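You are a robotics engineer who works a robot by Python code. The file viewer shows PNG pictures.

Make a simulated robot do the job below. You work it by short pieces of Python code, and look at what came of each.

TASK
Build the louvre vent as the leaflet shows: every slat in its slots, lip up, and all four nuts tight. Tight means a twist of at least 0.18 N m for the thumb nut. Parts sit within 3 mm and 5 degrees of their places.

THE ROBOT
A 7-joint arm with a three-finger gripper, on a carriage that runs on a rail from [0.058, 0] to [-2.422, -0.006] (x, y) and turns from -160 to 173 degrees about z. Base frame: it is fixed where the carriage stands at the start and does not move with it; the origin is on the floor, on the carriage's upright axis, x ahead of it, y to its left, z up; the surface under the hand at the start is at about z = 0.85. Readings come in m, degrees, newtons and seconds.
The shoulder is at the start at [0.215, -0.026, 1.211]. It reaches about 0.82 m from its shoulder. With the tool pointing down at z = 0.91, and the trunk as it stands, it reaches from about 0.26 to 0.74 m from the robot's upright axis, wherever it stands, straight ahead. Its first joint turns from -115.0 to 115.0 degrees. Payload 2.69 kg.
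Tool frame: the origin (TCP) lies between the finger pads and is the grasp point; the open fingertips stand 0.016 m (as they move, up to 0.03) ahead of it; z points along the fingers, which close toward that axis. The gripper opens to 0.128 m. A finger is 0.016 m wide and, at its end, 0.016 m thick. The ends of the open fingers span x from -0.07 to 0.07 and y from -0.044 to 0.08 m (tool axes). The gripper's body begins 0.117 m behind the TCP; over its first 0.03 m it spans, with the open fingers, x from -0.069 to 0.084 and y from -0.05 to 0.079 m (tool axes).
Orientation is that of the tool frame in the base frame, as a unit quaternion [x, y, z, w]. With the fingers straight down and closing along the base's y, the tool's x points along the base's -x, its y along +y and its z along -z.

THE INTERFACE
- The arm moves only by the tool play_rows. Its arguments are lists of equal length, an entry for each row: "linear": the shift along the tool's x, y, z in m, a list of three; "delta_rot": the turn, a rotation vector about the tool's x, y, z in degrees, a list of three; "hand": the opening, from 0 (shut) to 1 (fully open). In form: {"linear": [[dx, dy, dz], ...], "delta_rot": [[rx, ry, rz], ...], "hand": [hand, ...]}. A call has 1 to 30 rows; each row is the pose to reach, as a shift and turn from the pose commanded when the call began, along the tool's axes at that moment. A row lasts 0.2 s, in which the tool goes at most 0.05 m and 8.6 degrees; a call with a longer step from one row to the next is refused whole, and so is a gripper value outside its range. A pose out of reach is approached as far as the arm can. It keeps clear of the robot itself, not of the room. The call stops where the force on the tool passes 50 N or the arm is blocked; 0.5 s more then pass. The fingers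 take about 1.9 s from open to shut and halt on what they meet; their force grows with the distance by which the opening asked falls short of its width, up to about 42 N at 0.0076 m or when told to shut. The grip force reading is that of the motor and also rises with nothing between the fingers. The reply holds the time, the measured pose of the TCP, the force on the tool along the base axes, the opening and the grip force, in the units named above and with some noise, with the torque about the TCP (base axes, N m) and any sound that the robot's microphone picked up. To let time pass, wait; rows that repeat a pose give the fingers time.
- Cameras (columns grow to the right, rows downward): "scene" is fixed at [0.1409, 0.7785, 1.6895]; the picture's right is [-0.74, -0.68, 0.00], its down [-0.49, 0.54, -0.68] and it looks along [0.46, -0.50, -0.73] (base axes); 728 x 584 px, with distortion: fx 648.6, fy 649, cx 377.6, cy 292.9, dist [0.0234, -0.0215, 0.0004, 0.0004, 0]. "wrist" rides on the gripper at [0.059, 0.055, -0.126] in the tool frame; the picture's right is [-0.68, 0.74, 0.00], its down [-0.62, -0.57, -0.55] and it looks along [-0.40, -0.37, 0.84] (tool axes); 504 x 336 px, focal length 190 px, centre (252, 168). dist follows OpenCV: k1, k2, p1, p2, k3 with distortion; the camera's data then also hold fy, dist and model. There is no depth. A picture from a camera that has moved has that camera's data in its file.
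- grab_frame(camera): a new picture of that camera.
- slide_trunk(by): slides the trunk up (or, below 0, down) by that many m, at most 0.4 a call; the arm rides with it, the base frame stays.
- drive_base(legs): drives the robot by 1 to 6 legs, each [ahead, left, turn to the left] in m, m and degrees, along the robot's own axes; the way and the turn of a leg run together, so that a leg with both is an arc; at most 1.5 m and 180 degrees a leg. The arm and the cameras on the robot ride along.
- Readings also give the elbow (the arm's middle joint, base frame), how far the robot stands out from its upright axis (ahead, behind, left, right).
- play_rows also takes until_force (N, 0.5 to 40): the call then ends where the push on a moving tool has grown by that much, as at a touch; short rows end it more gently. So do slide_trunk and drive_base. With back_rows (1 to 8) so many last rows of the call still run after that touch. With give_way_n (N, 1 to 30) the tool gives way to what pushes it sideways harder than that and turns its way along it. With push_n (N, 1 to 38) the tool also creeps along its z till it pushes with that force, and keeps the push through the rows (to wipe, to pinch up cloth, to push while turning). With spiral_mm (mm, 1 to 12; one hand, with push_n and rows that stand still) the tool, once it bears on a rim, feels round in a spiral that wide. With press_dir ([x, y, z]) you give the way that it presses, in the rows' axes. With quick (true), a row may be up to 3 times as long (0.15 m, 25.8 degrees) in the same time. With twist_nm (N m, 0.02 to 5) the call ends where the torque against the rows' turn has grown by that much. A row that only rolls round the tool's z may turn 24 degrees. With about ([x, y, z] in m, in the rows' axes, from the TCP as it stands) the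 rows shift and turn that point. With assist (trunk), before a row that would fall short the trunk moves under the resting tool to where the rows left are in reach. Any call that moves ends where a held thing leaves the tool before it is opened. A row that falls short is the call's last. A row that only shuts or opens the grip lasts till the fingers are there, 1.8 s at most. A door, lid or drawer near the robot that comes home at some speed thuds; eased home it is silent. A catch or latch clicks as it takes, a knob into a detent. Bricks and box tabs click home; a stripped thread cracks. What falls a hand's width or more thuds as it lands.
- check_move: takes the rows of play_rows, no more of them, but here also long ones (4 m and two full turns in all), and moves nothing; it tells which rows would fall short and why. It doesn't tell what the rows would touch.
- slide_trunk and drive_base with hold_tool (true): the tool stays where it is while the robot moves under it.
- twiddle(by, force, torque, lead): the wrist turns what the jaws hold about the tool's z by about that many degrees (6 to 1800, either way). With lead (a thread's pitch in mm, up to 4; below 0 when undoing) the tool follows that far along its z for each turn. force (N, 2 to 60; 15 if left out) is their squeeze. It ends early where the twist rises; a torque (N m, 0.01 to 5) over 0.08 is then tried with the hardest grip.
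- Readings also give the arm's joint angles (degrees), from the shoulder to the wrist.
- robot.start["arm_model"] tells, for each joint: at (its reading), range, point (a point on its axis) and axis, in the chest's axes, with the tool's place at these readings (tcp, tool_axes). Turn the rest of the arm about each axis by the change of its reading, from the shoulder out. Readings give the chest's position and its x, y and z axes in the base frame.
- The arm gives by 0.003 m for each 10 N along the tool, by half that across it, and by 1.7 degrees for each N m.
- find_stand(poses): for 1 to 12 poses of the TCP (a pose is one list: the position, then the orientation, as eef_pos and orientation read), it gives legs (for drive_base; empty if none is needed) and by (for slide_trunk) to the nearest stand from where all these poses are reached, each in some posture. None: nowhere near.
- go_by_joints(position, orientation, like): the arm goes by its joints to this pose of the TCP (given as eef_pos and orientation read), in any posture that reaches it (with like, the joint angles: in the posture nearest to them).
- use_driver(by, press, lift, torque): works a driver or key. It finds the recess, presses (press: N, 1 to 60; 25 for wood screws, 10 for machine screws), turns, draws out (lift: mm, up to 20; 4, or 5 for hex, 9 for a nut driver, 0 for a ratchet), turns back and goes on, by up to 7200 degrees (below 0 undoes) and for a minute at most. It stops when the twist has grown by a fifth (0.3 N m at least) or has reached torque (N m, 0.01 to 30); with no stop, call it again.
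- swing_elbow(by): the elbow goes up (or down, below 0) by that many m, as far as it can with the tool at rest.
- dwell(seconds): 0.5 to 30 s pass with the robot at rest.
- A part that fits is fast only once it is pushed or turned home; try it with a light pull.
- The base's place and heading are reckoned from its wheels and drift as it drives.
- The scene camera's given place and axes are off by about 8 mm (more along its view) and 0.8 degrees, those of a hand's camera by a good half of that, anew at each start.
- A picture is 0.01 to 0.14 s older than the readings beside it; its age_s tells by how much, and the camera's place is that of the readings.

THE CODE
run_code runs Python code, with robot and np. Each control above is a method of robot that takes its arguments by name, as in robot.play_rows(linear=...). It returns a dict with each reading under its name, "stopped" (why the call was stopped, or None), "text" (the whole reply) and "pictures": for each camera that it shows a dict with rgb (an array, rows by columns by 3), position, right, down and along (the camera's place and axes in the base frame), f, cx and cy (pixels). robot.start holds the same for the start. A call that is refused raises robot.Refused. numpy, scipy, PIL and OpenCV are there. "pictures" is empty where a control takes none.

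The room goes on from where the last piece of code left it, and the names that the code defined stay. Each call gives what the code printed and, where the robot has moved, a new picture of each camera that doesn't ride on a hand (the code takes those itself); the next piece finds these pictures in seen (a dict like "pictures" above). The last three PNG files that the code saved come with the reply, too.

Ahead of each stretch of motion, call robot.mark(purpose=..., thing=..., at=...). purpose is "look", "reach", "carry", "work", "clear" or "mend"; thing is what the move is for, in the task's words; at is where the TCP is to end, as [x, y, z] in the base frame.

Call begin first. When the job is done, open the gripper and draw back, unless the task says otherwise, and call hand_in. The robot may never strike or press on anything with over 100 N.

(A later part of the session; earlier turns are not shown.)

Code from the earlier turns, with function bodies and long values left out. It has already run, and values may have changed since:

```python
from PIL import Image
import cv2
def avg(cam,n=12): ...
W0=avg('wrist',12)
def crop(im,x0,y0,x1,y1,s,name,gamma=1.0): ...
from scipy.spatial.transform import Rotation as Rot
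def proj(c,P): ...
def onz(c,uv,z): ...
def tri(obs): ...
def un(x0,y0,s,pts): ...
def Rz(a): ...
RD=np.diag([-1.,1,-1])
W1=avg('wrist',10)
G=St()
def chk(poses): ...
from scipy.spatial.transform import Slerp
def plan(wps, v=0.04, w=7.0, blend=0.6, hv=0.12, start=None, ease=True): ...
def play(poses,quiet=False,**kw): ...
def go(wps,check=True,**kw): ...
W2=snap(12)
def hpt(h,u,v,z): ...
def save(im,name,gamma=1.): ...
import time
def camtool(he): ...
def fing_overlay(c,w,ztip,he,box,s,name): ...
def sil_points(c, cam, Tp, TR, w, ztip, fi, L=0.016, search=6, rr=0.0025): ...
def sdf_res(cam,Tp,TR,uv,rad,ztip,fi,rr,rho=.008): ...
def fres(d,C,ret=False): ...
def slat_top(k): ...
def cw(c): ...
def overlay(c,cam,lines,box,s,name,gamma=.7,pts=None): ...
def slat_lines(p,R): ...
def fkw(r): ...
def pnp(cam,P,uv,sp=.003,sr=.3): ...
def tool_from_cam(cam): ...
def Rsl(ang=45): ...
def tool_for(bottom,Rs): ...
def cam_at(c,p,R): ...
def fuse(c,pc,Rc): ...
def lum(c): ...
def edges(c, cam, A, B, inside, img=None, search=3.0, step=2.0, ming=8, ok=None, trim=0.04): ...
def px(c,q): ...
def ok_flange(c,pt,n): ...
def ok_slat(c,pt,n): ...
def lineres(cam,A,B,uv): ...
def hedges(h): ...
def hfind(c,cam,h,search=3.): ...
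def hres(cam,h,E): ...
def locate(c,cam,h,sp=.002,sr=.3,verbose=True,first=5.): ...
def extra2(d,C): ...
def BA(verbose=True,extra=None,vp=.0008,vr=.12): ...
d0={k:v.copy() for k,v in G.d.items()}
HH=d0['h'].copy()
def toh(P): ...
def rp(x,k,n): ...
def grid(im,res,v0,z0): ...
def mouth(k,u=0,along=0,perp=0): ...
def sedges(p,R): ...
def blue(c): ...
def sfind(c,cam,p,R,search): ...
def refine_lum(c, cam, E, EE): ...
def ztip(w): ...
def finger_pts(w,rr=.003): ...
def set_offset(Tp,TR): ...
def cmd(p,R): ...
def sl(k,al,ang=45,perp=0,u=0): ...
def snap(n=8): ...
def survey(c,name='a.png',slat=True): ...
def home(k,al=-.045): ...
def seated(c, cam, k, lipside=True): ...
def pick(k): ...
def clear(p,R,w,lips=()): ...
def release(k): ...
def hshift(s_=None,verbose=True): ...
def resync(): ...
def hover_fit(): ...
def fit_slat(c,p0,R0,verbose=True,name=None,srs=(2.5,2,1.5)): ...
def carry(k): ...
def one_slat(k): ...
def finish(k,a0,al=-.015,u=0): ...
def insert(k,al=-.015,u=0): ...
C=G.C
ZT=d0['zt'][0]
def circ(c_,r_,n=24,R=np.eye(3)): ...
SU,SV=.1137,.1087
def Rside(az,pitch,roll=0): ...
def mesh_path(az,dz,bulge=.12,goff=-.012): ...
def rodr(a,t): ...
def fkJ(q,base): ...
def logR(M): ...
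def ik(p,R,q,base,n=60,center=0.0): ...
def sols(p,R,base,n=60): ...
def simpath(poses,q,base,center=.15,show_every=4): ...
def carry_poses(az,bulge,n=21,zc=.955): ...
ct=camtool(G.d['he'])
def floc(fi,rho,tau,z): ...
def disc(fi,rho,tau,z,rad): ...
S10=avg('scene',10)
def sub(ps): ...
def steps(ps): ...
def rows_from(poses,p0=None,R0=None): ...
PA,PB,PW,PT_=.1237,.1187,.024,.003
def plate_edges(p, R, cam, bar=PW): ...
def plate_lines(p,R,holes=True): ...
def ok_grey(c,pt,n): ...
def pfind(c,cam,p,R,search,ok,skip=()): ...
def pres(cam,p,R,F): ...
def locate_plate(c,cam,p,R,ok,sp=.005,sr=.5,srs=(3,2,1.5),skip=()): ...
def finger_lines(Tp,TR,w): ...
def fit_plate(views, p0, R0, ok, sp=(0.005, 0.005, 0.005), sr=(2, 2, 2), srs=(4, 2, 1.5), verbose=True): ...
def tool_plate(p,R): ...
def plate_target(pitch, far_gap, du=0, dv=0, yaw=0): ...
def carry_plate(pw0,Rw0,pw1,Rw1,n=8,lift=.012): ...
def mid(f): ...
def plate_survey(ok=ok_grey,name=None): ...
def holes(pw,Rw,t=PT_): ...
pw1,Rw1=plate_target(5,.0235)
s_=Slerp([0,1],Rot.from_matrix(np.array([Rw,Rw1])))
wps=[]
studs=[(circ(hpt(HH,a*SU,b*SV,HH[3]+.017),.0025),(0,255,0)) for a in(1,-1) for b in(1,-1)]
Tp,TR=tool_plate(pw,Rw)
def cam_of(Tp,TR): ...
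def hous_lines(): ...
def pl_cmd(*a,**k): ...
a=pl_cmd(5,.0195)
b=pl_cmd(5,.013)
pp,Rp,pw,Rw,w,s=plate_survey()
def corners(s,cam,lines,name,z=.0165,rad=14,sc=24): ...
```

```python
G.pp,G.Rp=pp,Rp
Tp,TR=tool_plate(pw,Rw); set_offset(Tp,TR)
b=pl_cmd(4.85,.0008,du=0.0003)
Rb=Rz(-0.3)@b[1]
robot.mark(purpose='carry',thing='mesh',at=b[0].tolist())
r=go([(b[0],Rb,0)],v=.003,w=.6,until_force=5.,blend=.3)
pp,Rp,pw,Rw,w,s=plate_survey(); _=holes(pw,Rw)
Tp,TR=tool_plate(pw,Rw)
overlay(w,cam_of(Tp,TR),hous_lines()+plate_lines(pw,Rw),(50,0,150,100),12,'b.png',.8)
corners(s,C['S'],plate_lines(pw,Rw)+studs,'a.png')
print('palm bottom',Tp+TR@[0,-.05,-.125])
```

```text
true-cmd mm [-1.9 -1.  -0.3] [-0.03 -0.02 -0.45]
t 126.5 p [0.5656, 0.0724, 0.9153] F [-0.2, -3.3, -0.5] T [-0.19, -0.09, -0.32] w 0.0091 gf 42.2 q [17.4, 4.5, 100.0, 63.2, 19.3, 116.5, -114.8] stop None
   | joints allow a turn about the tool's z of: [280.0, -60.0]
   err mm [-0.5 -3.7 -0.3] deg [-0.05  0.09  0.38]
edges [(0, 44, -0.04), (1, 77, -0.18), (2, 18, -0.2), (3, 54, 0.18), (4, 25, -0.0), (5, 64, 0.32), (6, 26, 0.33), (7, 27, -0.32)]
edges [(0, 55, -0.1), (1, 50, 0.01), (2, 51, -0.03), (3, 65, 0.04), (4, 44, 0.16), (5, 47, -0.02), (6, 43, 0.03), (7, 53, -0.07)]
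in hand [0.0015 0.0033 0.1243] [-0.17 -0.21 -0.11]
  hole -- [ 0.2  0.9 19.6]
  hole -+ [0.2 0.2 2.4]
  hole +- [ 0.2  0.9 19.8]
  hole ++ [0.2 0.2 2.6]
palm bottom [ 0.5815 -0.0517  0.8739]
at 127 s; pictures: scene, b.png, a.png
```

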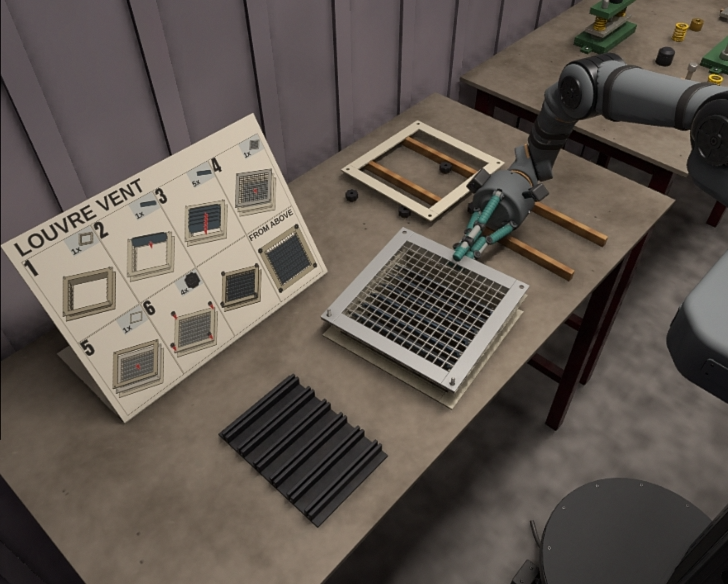

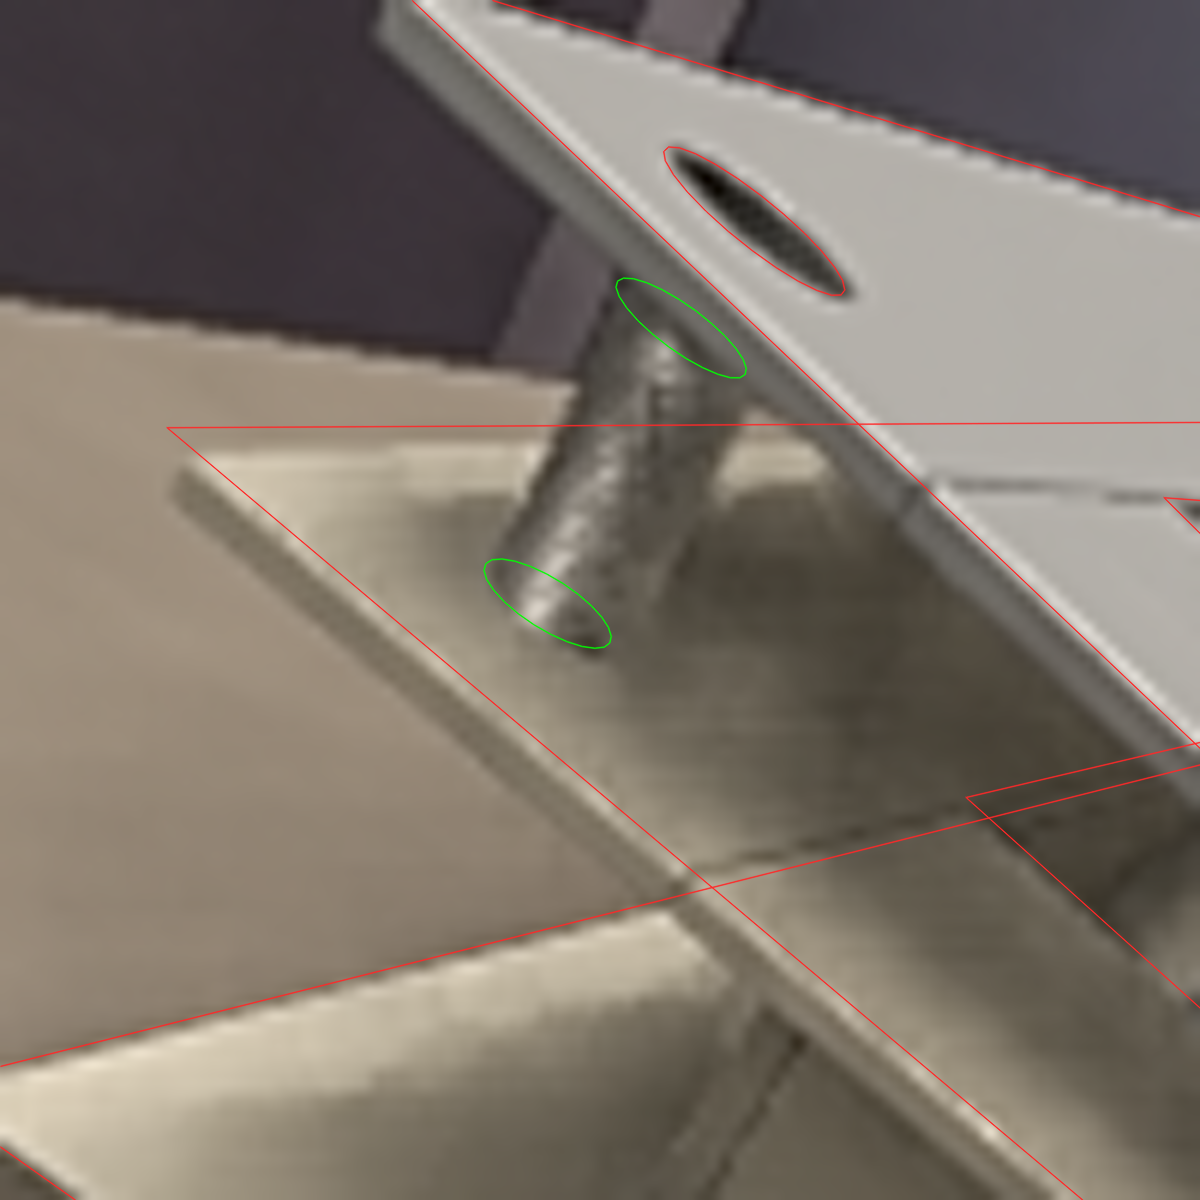

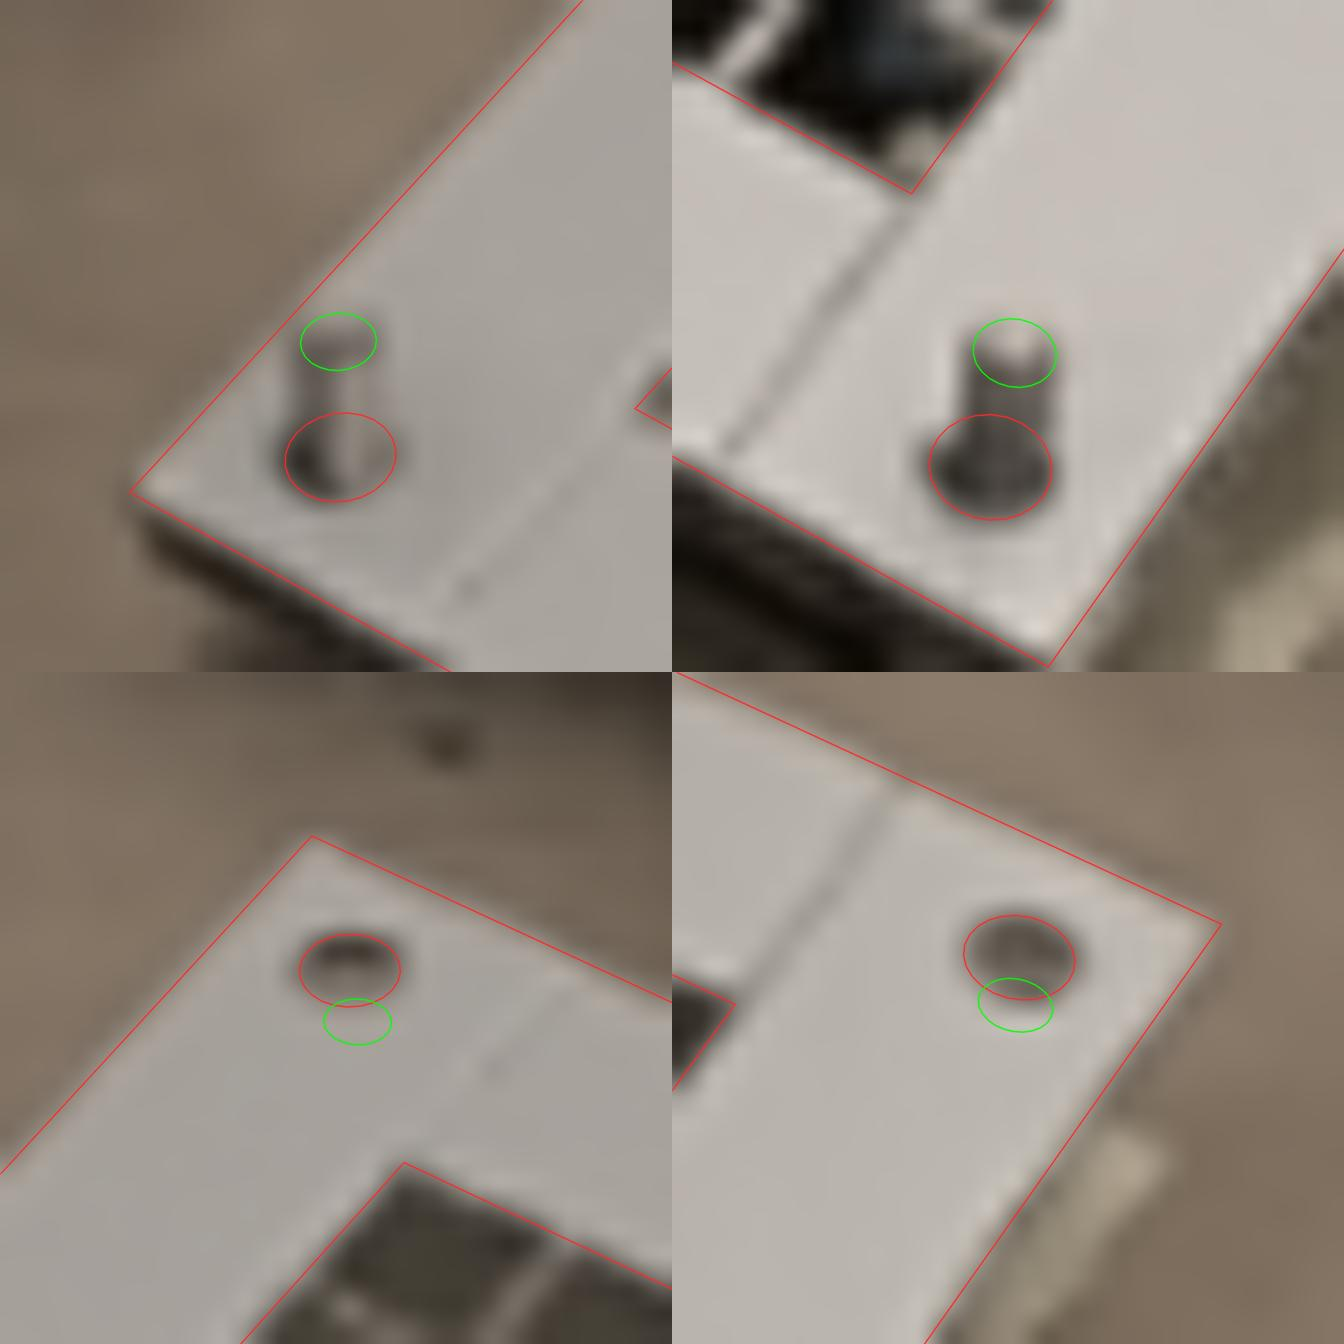

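```python
ev=Rz(HH[2])@np.array([0,1.,0]); eu=Rz(HH[2])@np.array([1.,0,0])
p0=G.p.copy(); R0=G.R.copy()
def about_tip(p,R,deg):
    tip=p+R@[0,-.008,.025]; R2=Rot.from_rotvec(-eu*np.radians(deg)).as_matrix()@R
    return tip-R2@[0,-.008,.025],R2
e1=about_tip(p0-.012*ev,R0,1.5); e2=about_tip(p0-.034*ev,R0,3.)
robot.mark(purpose='clear',thing='mesh',at=e2[0].tolist())
ps=[(p0-.0008*ev,R0,0.06),(p0-.001*ev,R0,0.12)]+plan([(*e1,.12),(*e2,.12)],v=.004,w=1,blend=.4,start=(p0-.001*ev,R0,.12))
r=play(ps)
s=avg('scene',8); w=snap(5)
pw,Rw=fit_plate([(s,C['S'],.5)],hpt(HH,0,0,HH[3]+PT_),Rz(HH[2]+180),ok_grey,sp=(.003,.003,.003),sr=(2,2,1),srs=(5,2.5,1.5)); _=holes(pw,Rw)
corners(s,C['S'],plate_lines(pw,Rw)+studs,'a.png')
crop(w['f32'],0,0,504,336,3,'b.png',.9)
```

```text
t 130.0 p [0.569, 0.0411, 0.9164] F [-0.1, -0.6, 0.2] T [-0.02, 0.02, 0.01] w 0.0156 gf 0.2 q [19.9, 5.1, 98.3, 61.6, 16.0, 116.4, -112.4] stop None
   | joints allow a turn about the tool's z of: [280.0, -60.0]
   err mm [-1.1 -1.7 -0.4] deg [0.19 0.02 0.15]
edges [(0, 52, -0.04), (1, 57, 0.12), (2, 48, 0.05), (3, 65, -0.05), (4, 43, 0.06), (5, 47, -0.17), (6, 41, -0.06), (7, 53, 0.07)]
  hole -- [-0.1 -1.2 -0.3]
  hole -+ [-0.1 -1.2  0. ]
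  hole +- [-0.1 -1.3 -0.3]
  hole ++ [-0.1 -1.3  0. ]
at 130 s; pictures: scene, a.png, b.png
```

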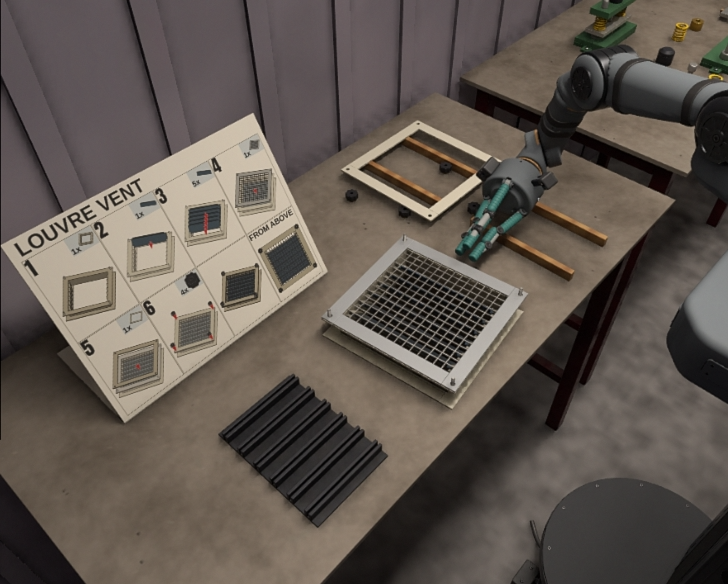

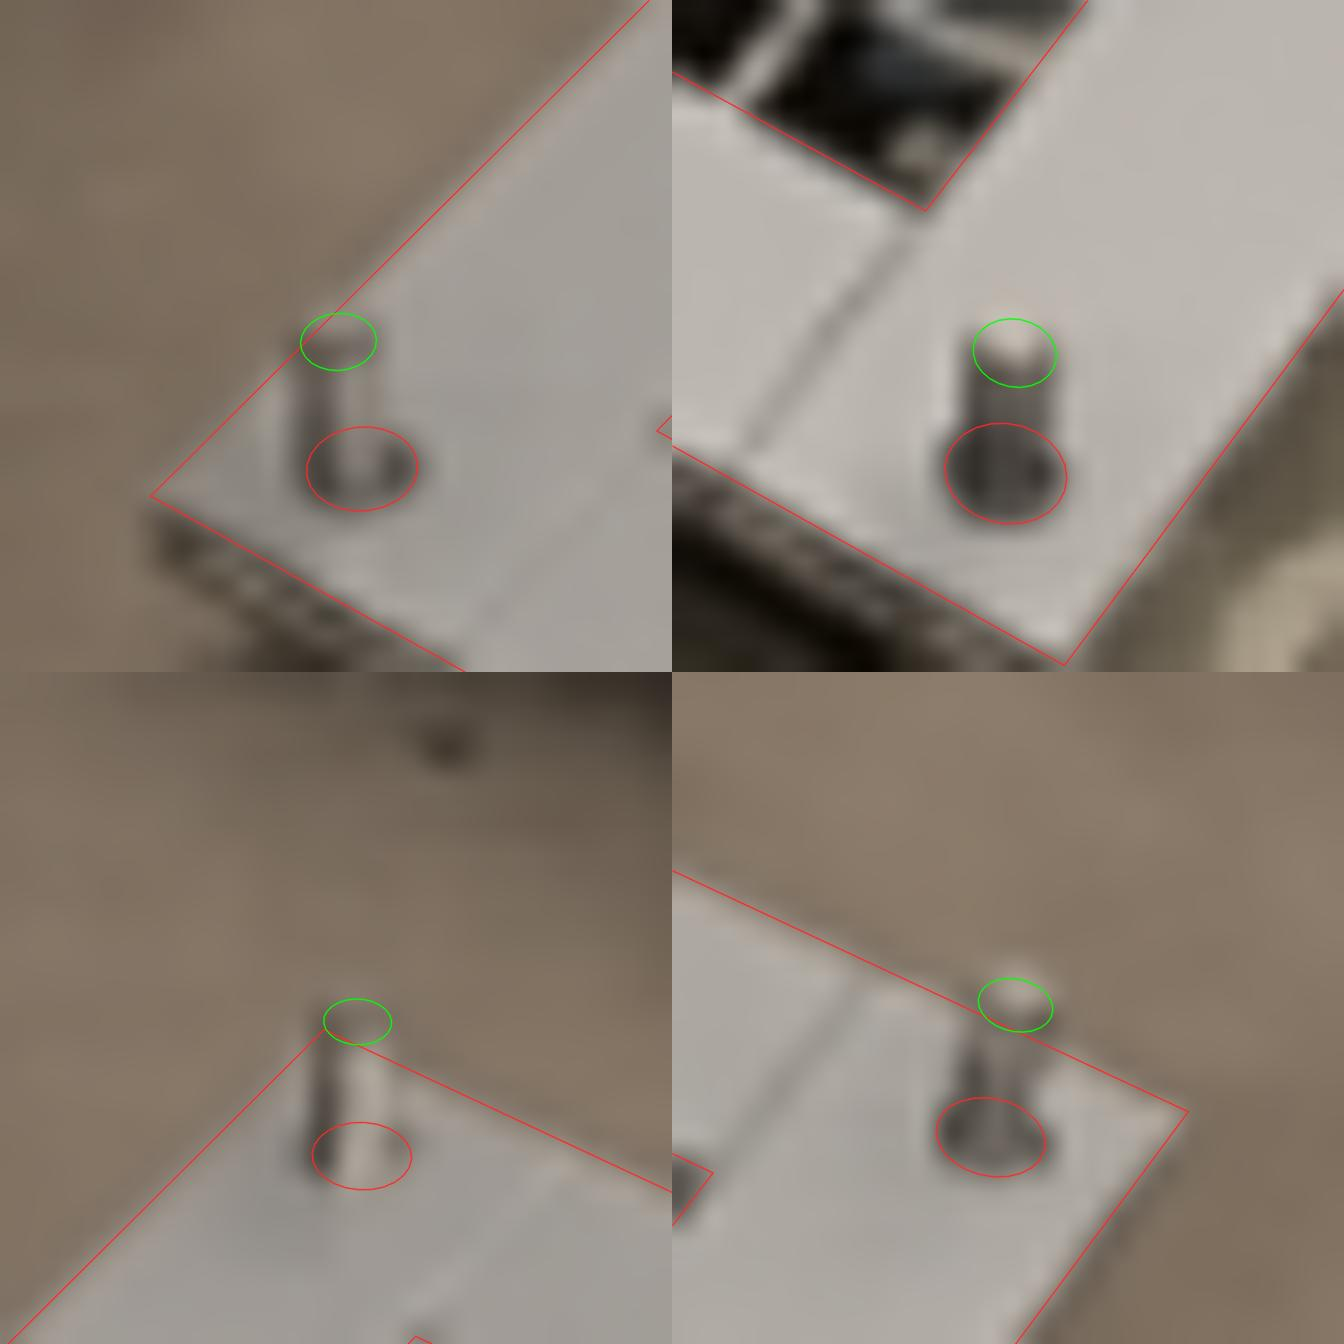

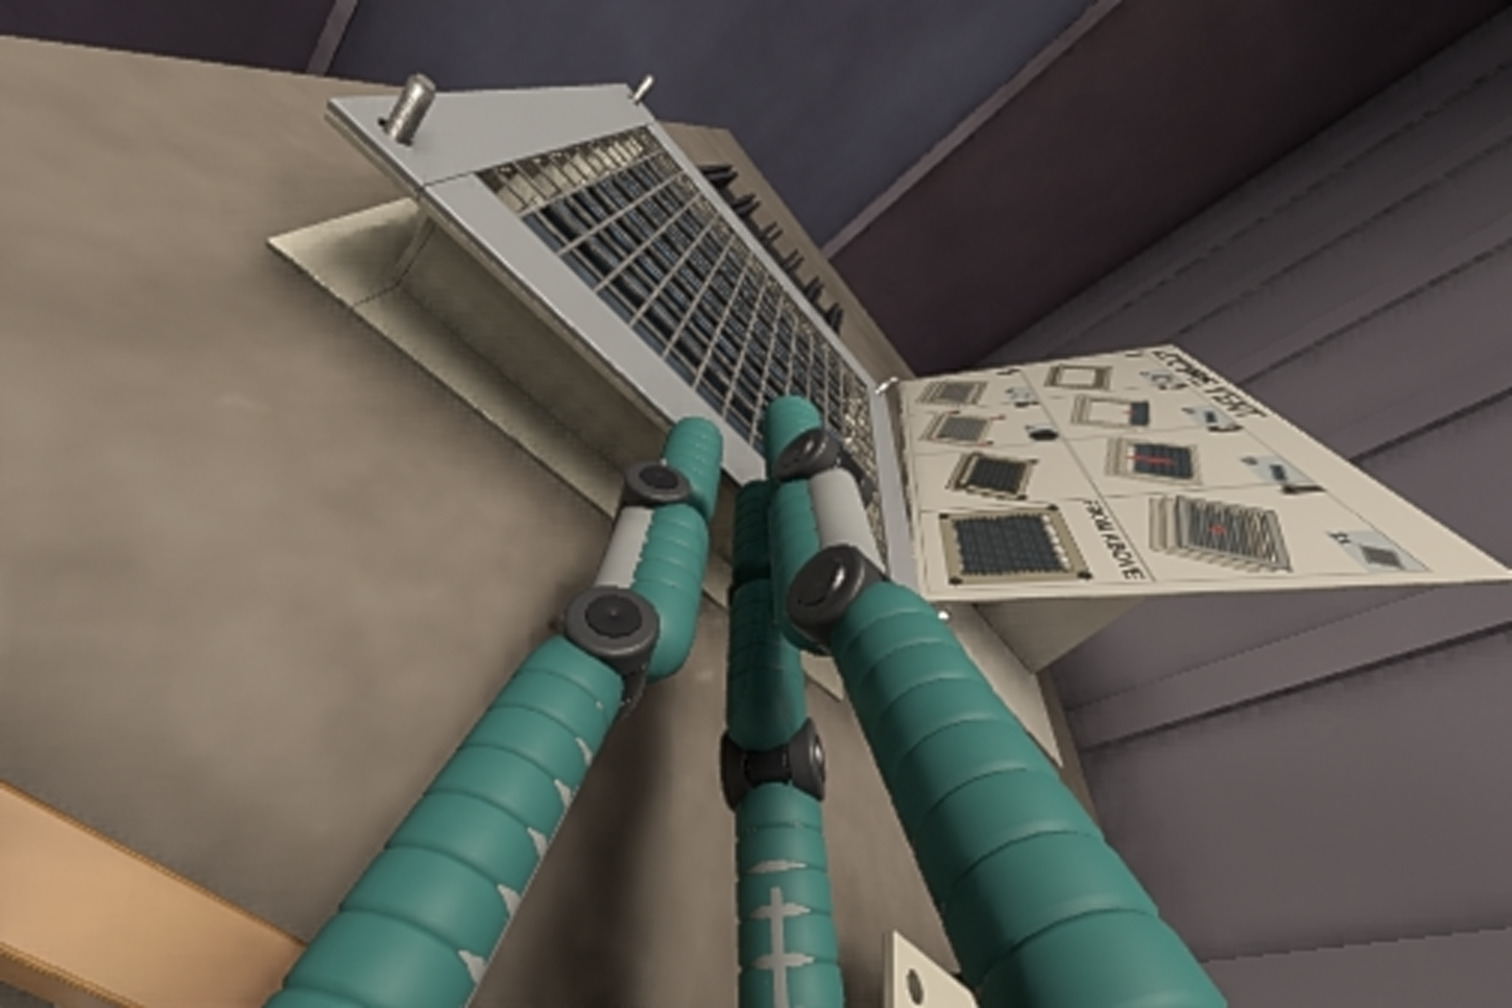

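```python
PC0=np.array([d0['c'][0],d0['c'][1],d0['c'][3]]); RC0=Rz(90+d0['c'][2])
def ok_cream(c,pt,n):
    a,b=px(c,pt+2.*n),px(c,pt-2.5*n)
    return a.mean()>120 and a[0]>a[2]+14 and b[1]<b[0]+6 and b.mean()<a.mean()-25
PC0,RC0=fit_plate([(S10,C['S'],.5),(W0,C['W0'],.5),(W1,C['W1'],.7)],PC0,RC0,ok_cream,sp=(.003,.003,.0005),sr=(.05,.05,1),srs=(3,1.5)); print(PC0,np.degrees(Rot.from_matrix(RC0).as_rotvec()))
Rc=Rz(-90)@RD
gc=np.array([PC0[0]-PB+PW/2-.0067,PC0[1]-.002,.866+.030])
pre=gc+[0,0,.05]
R1=Slerp([0,1],Rot.from_matrix(np.array([G.R,Rc])))
wps=[(G.p+[0.004,-0.01,.03],R1(.1).as_matrix(),.16),(G.p+(pre-G.p)*.55+[0,0,.035],R1(.62).as_matrix(),.35),(pre,Rc,.47)]
ps=plan(wps,w=7.5); t=chk(ps); print(len(ps),t)
Q,w_=simpath(ps,G.last['joint angles'],(.053,-1.7,1.232),center=.05)
if 'every row' in t:
    robot.mark(purpose='reach',thing='cover frame',at=pre.tolist()); r=play(ps)
    W14=snap(8); crop(W14['f32'],0,0,504,336,3,'a.png',.8)
```

```text
edges [(0, 45, 0.07), (1, 42, -0.23), (2, 43, -0.04), (3, 40, 0.32), (4, 36, -0.1), (5, 34, 0.37), (6, 35, 0.14), (7, 33, -0.49)]
edges [(1, 39, -0.15), (2, 32, -0.09), (3, 42, 0.13), (4, 10, 0.02), (5, 36, 0.24), (6, 26, 0.19), (7, 35, -0.7)]
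edges [(0, 33, 0.02), (1, 11, -0.03), (2, 14, -0.28), (3, 33, 0.21), (4, 27, -0.31), (5, 10, 0.29), (6, 13, -0.01), (7, 29, -0.4)]
[ 0.8058 -0.1171  0.8744] [ 0.0302  0.0006 90.0826]
18 every row is in reach
   0 [  19.    7.   93.   71.   20.  110. -110.] el [ 0.51 -0.19  1.18] wr [ 0.6  -0.24  0.97] e 0.0 sv 0.06
   4 [ 14.  18.  70. 101.  37.  82. -88.] el [ 0.5 -0.2  1.3] wr [ 0.56 -0.24  1.07] e 0.0 sv 0.081
   8 [  8.  23.  53. 113.  49.  58. -59.] el [ 0.48 -0.16  1.38] wr [ 0.55 -0.21  1.16] e 0.0 sv 0.07
   12 [  4.  18.  45. 109.  38.  38.  -8.] el [ 0.48 -0.11  1.41] wr [ 0.6  -0.17  1.22] e 0.0 sv 0.051
   16 [ 1. 13. 52. 87. -8. 46. 57.] el [ 0.51 -0.07  1.38] wr [ 0.68 -0.12  1.23] e 0.0 sv 0.065
   17 [  0.  13.  54.  83. -13.  50.  62.] el [ 0.51 -0.07  1.37] wr [ 0.69 -0.12  1.23] e 0.0 sv 0.062
t 134.5 p [0.6934, -0.1198, 0.9436] F [0.0, 0.4, 0.2] T [0.04, 0.02, -0.02] w 0.0599 gf 0.8 q [-0.3, 14.0, 54.5, 82.3, -13.5, 50.4, 61.5] stop None
   | joints allow a turn about the tool's z of: [120.0, -240.0]
   err mm [ 1.  -0.7 -2.4] deg [-0.24  0.08  0.32]
at 135 s; pictures: scene, a.png
```

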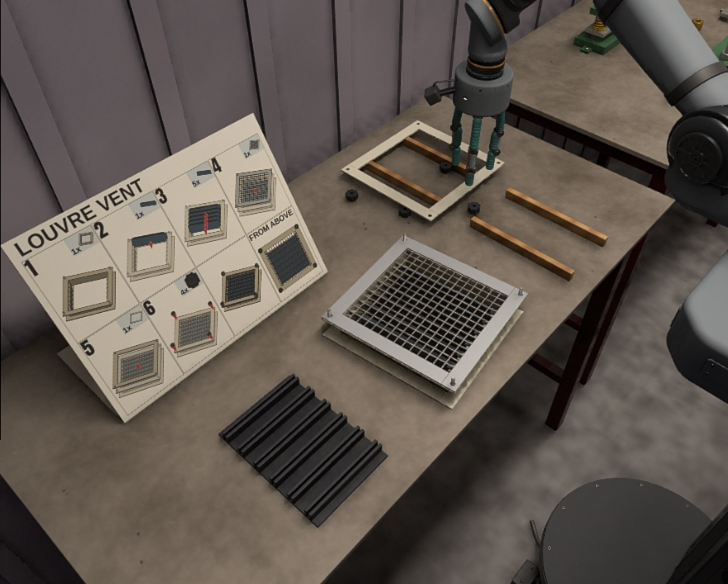

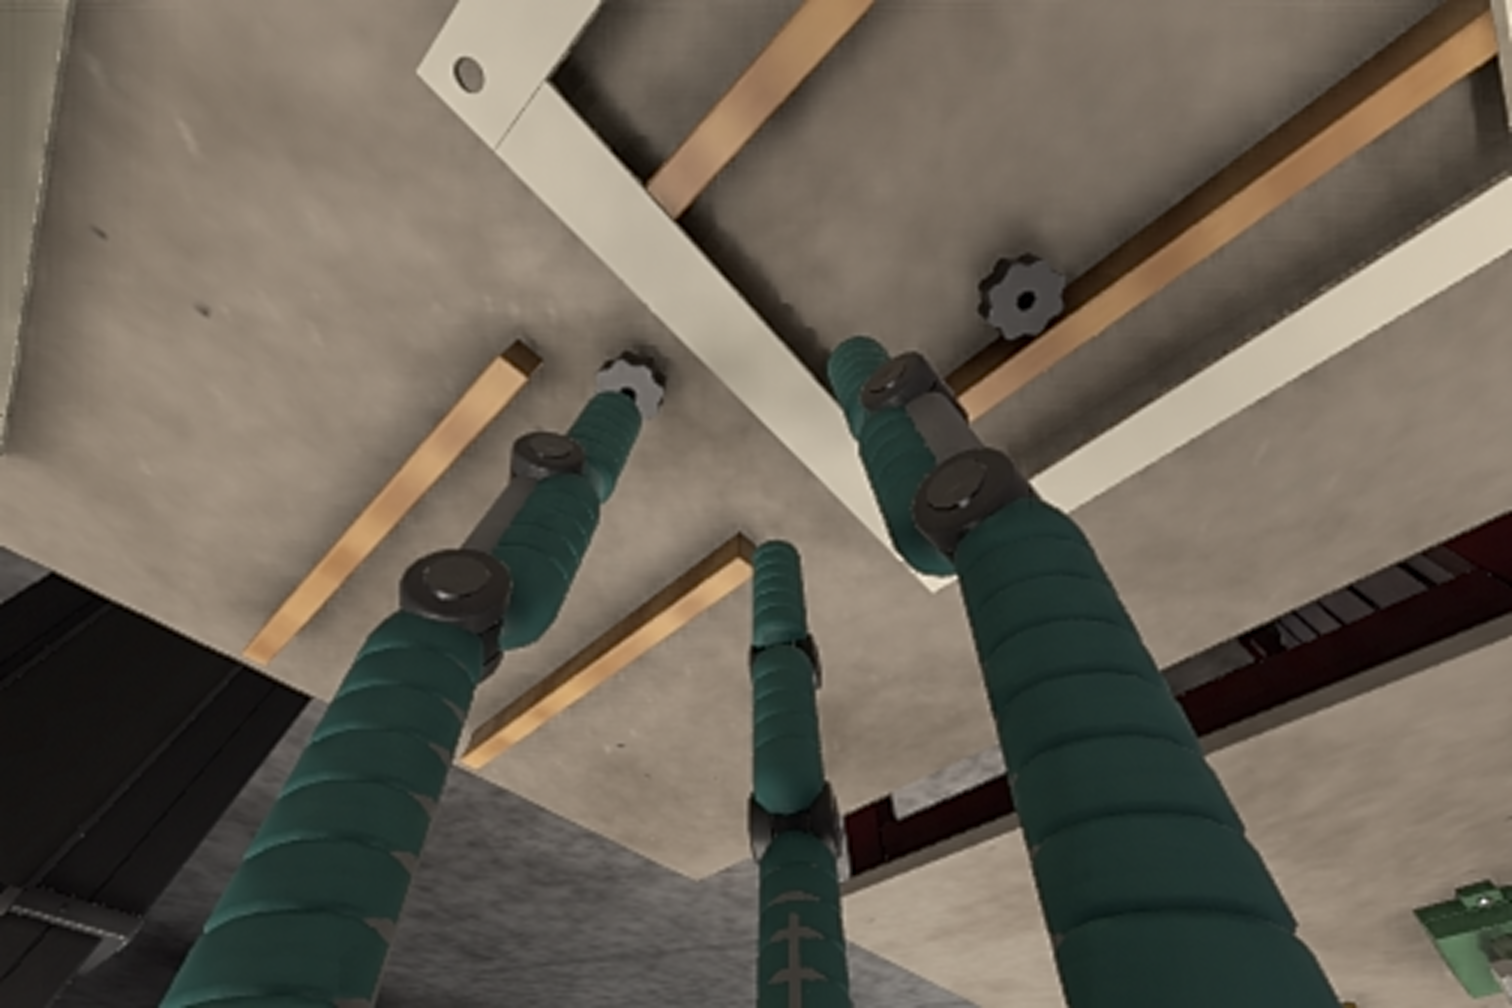

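```python
c14=locate_plate(W14,cw(W14),PC0,RC0,ok_cream,sp=.003,sr=.3,srs=(5,2,1.5)); Tp,TR=tool_from_cam(c14); print(Tp,Tp-G.p,np.degrees(Rot.from_matrix(TR@G.R.T).as_rotvec()))
S14=avg('scene',10)
crop(W14['f32'],315,70,375,130,18,'a.png',.6)
crop(S14['f32'],335,150,495,230,9,'b.png',.55)
ims=[]
for c_,b in ((W2,(110,235,150,275)),(W14,(190,110,230,150)),(W1,(190,180,230,220)),(W0,(290,150,330,190))):
    x0,y0,x1,y1=b; ims.append(cv2.resize(c_['f32'][y0:y1,x0:x1],None,fx=16,fy=16,interpolation=cv2.INTER_CUBIC))
save(np.vstack([np.hstack(ims[:2]),np.hstack(ims[2:])]),'c.png',.5)
```

```text
edges [(0, 5, np.float64(-0.08)), (1, 89, np.float64(-0.03)), (2, 74, np.float64(0.01)), (4, 7, np.float64(0.03)), (5, 56, np.float64(0.09)), (6, 82, np.float64(0.01))]
[ 0.6908 -0.1191  0.9443] [-0.0015 -0.     -0.0017] [-0.1755  0.1614  0.3519]
at 135 s; pictures: a.png, b.png, c.png
```

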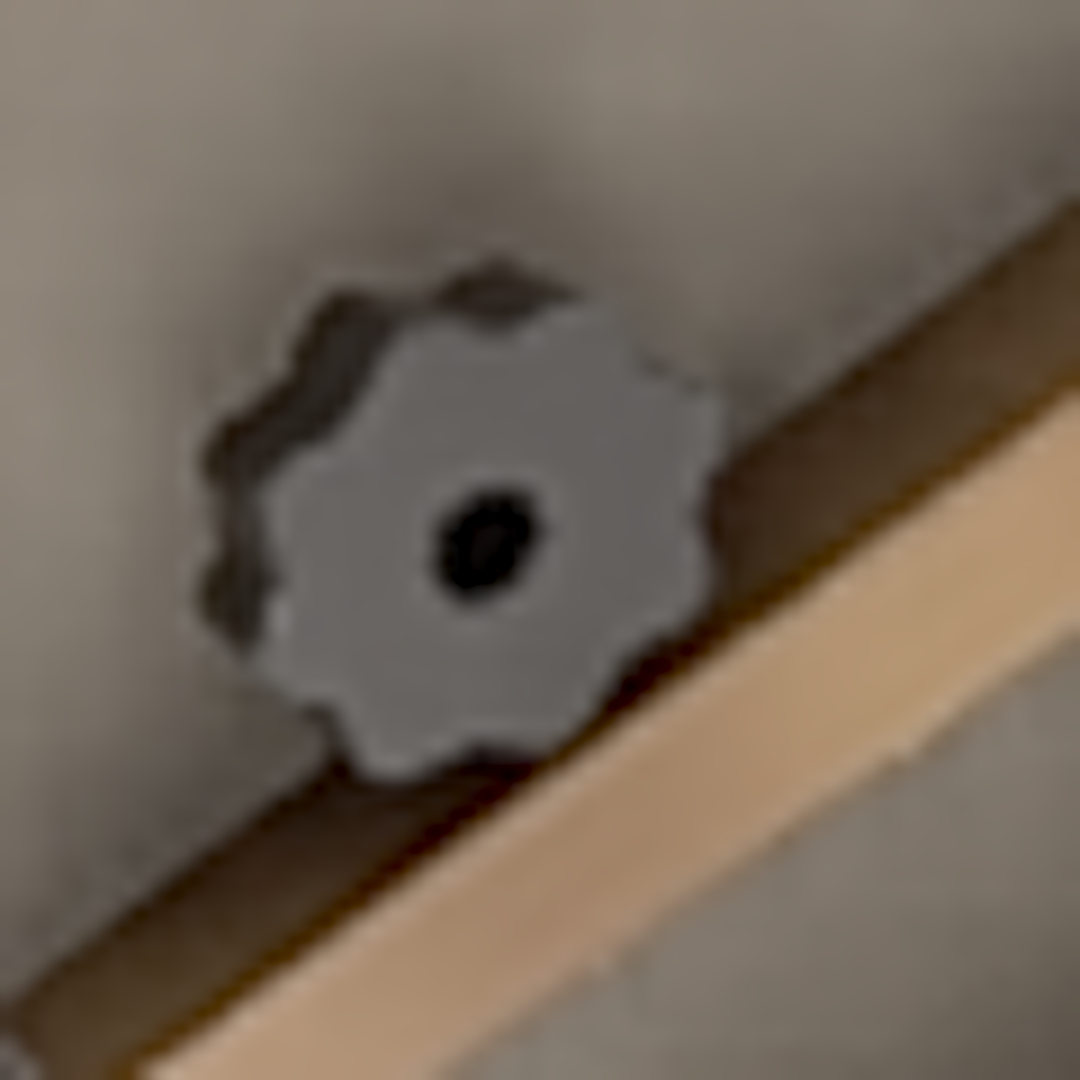

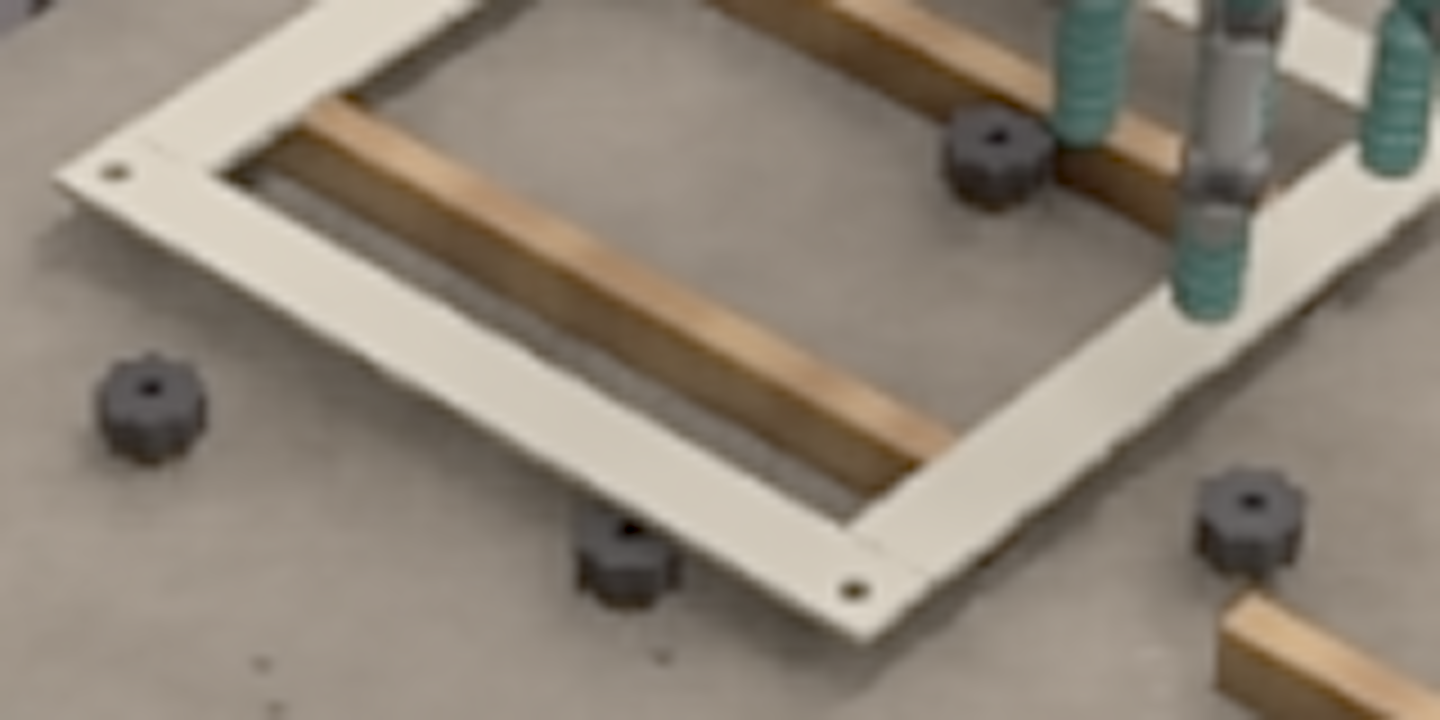

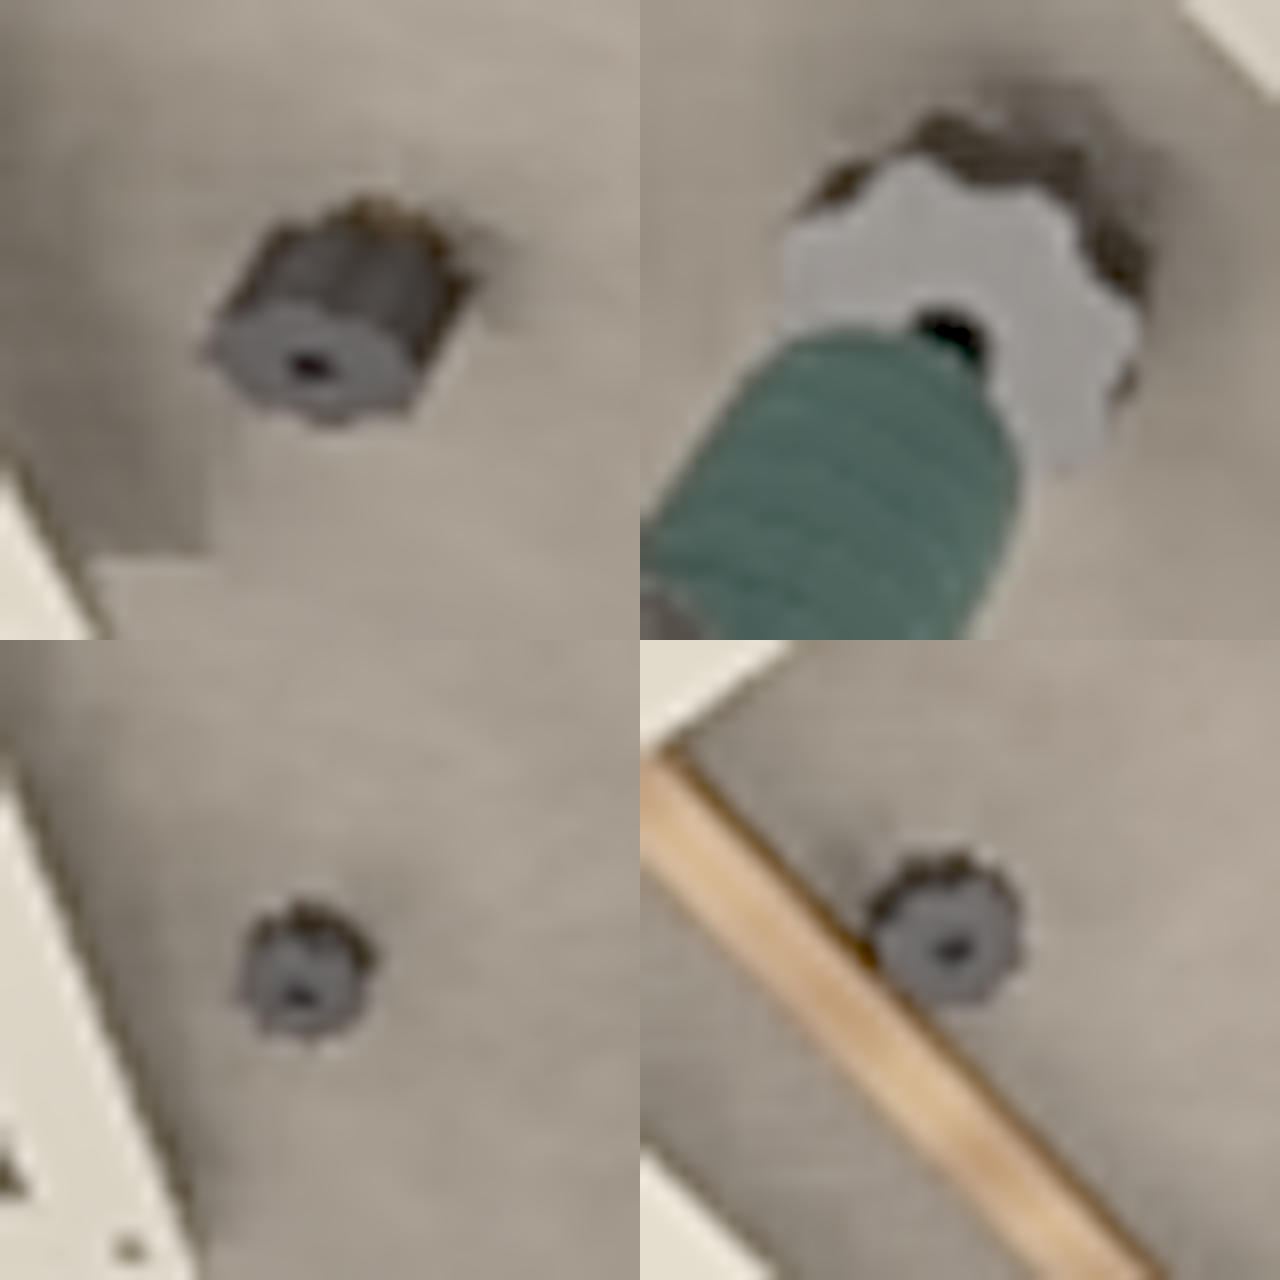

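```python
NU={}
NU['far']=tri([(C['S'],un(335,150,9,[(151,387)])[0]),(C['W2'],un(110,235,16,[(308,366)])[0]),(C['W1'],un(190,180,16,[(301,996-640)])[0])])
NU['bat']=tri([(C['S'],un(335,150,9,[(997,136)])[0]),(c14,un(315,70,18,[(486,545)])[0]),(C['W0'],un(290,150,16,[(951-640,949-640)])[0])])
NU['near']=tri([(C['S'],un(335,150,9,[(1251,502)])[0]),(c14,un(190,110,16,[(950-640,342)])[0])])
for k,v in NU.items(): print(k,v)
zn=np.mean([v[0][2] for v in NU.values()]); print('mid',onz(C['S'],un(335,150,9,[(630,529)]),zn))
lob=onz(c14,un(315,70,18,[(600,300),(718,405),(710,590),(550,752),(385,778),(255,650),(265,490),(405,320)]),NU['bat'][0][2]); print(np.linalg.norm(lob-lob.mean(0),axis=1),lob.mean(0))
val=onz(c14,un(315,70,18,[(650,370),(700,510),(630,660),(485,738),(330,705),(272,570),(350,420),(505,330)]),NU['bat'][0][2]); print(np.linalg.norm(val-lob.mean(0),axis=1))
print('batten top near edge',onz(c14,un(315,70,18,[(150,1070),(1075,390)]),ZT+.02),'far edge',onz(c14,un(315,70,18,[(440,1075),(1075,632)]),ZT+.02),'foot',onz(c14,un(315,70,18,[(20,1000),(1075,205)]),ZT))
def nut_lines(p,hk=.010,R=np.eye(3)): return [circ(p,.0112,R=R),circ(p,.0025,R=R),(circ(p-hk*R[:,2],.0112,R=R),(0,255,0)),(circ([p[0],p[1],ZT],.006),(255,255,0))]
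overlay(W2,C['W2'],nut_lines(NU['far'][0]),(115,240,147,270),30,'a.png',.5)
```

```text
far (array([0.8611, 0.0412, 0.8678]), [array([0.1, 0. ]), array([0.2, 0. ]), array([-0.1,  0. ])])
bat (array([ 0.7787, -0.1581,  0.8679]), [array([0.2, 0.2]), array([ 0.1, -0.1]), array([0.1, 0.1])])
near (array([ 0.6566, -0.0909,  0.868 ]), [array([ 0., -0.]), array([-0. , -0.1])])
mid [[0.7509 0.0068 0.8679]]
[0.0127 0.0128 0.0134 0.0135 0.0133 0.0128 0.013  0.0134] [ 0.7787 -0.1578  0.8679]
[0.011  0.0115 0.0118 0.0112 0.0111 0.0115 0.0109 0.011 ]
batten top near edge [[ 0.7489 -0.1702  0.8717]
 [ 0.8047 -0.1698  0.8717]] far edge [[ 0.7614 -0.182   0.8717]
 [ 0.7995 -0.1821  0.8717]] foot [[ 0.7457 -0.1717  0.8517]
 [ 0.815  -0.1714  0.8517]]
at 135 s; pictures: a.png
```

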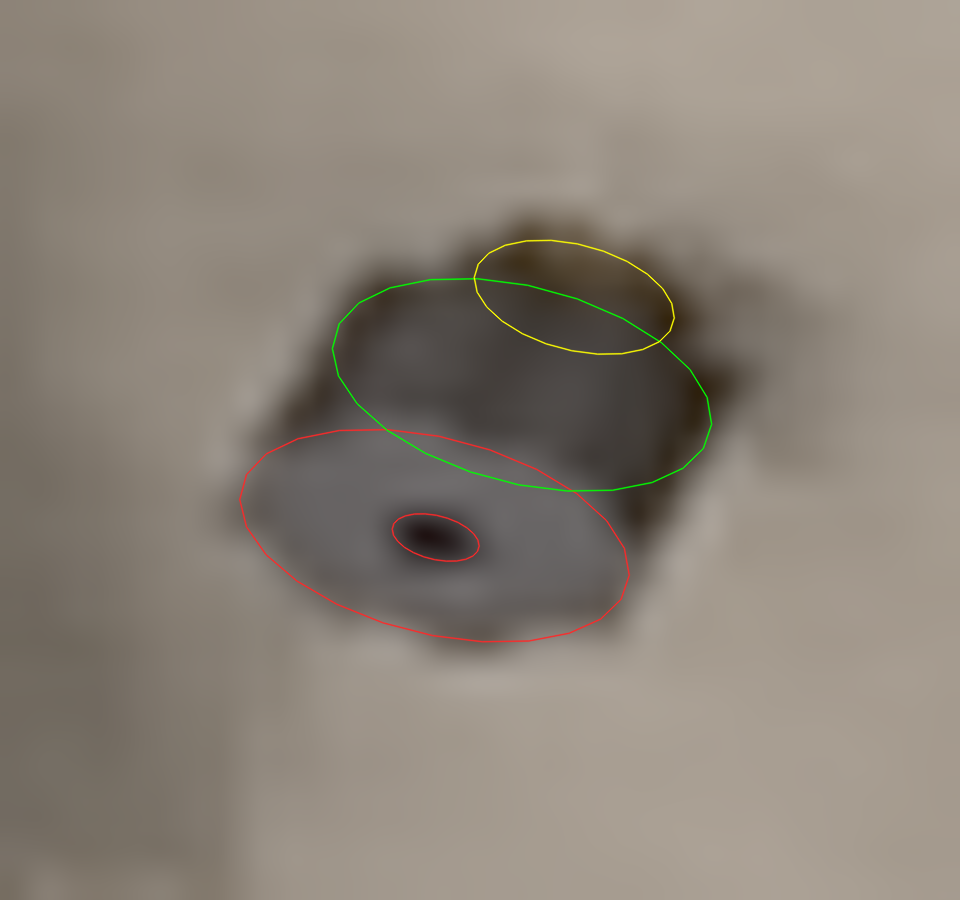

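```python
G.p,G.R=Tp,TR
gc=np.array([.6927,-.131,.8955])
robot.mark(purpose='reach',thing='cover frame',at=gc.tolist())
ps=plan([(gc+[0,0,.02],Rc,.39,.7),(gc,Rc,.39,.4)],v=.02); ps+=[(gc,Rc,.39),(gc,Rc,0)]
r=play(ps)
assert r['stopped'] is None and .025<r['grip_width']<.042
pl=gc+[0,0,.05]
robot.mark(purpose='carry',thing='cover frame',at=pl.tolist())
r=go([(gc+[0,0,.015],Rc,0,.4),(pl,Rc,0)],v=.018)
w=snap(6); s=avg('scene',8)
G.pp=Rc.T@(PC0-gc); G.Rp=Rc.T@RC0
overlay(s,C['S'],plate_lines(G.p+G.R@G.pp,G.R@G.Rp),(325,70,535,240),6,'a.png',1.)
overlay(w,ct,plate_lines(G.pp,G.Rp),(0,0,504,336),3,'b.png',.8)
```

```text
t 137.0 p [0.6939, -0.1334, 0.896] F [1.1, 0.0, -0.6] T [-0.04, 0.0, 0.08] w 0.0367 gf 36.8 q [0.6, 14.5, 62.0, 79.4, -11.4, 44.7, 61.7] stop None
   | mean force: [0.49, -0.26, -0.11]
   | joints allow a turn about the tool's z of: [120.0, -240.0]
   err mm [ 1.2 -2.4  0.5] deg [ 0.16 -0.16  0.08]
t 138.6 p [0.6944, -0.1322, 0.9449] F [0.2, 0.5, -4.3] T [-0.08, 0.29, 0.05] w 0.0372 gf 42.3 q [1.0, 13.7, 55.4, 79.8, -13.9, 52.8, 59.9] stop None
   | joints allow a turn about the tool's z of: [120.0, -240.0]
   err mm [ 1.7 -1.2 -0.6] deg [ 0.16  0.32 -0.  ]
at 139 s; pictures: scene, a.png, b.png
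```

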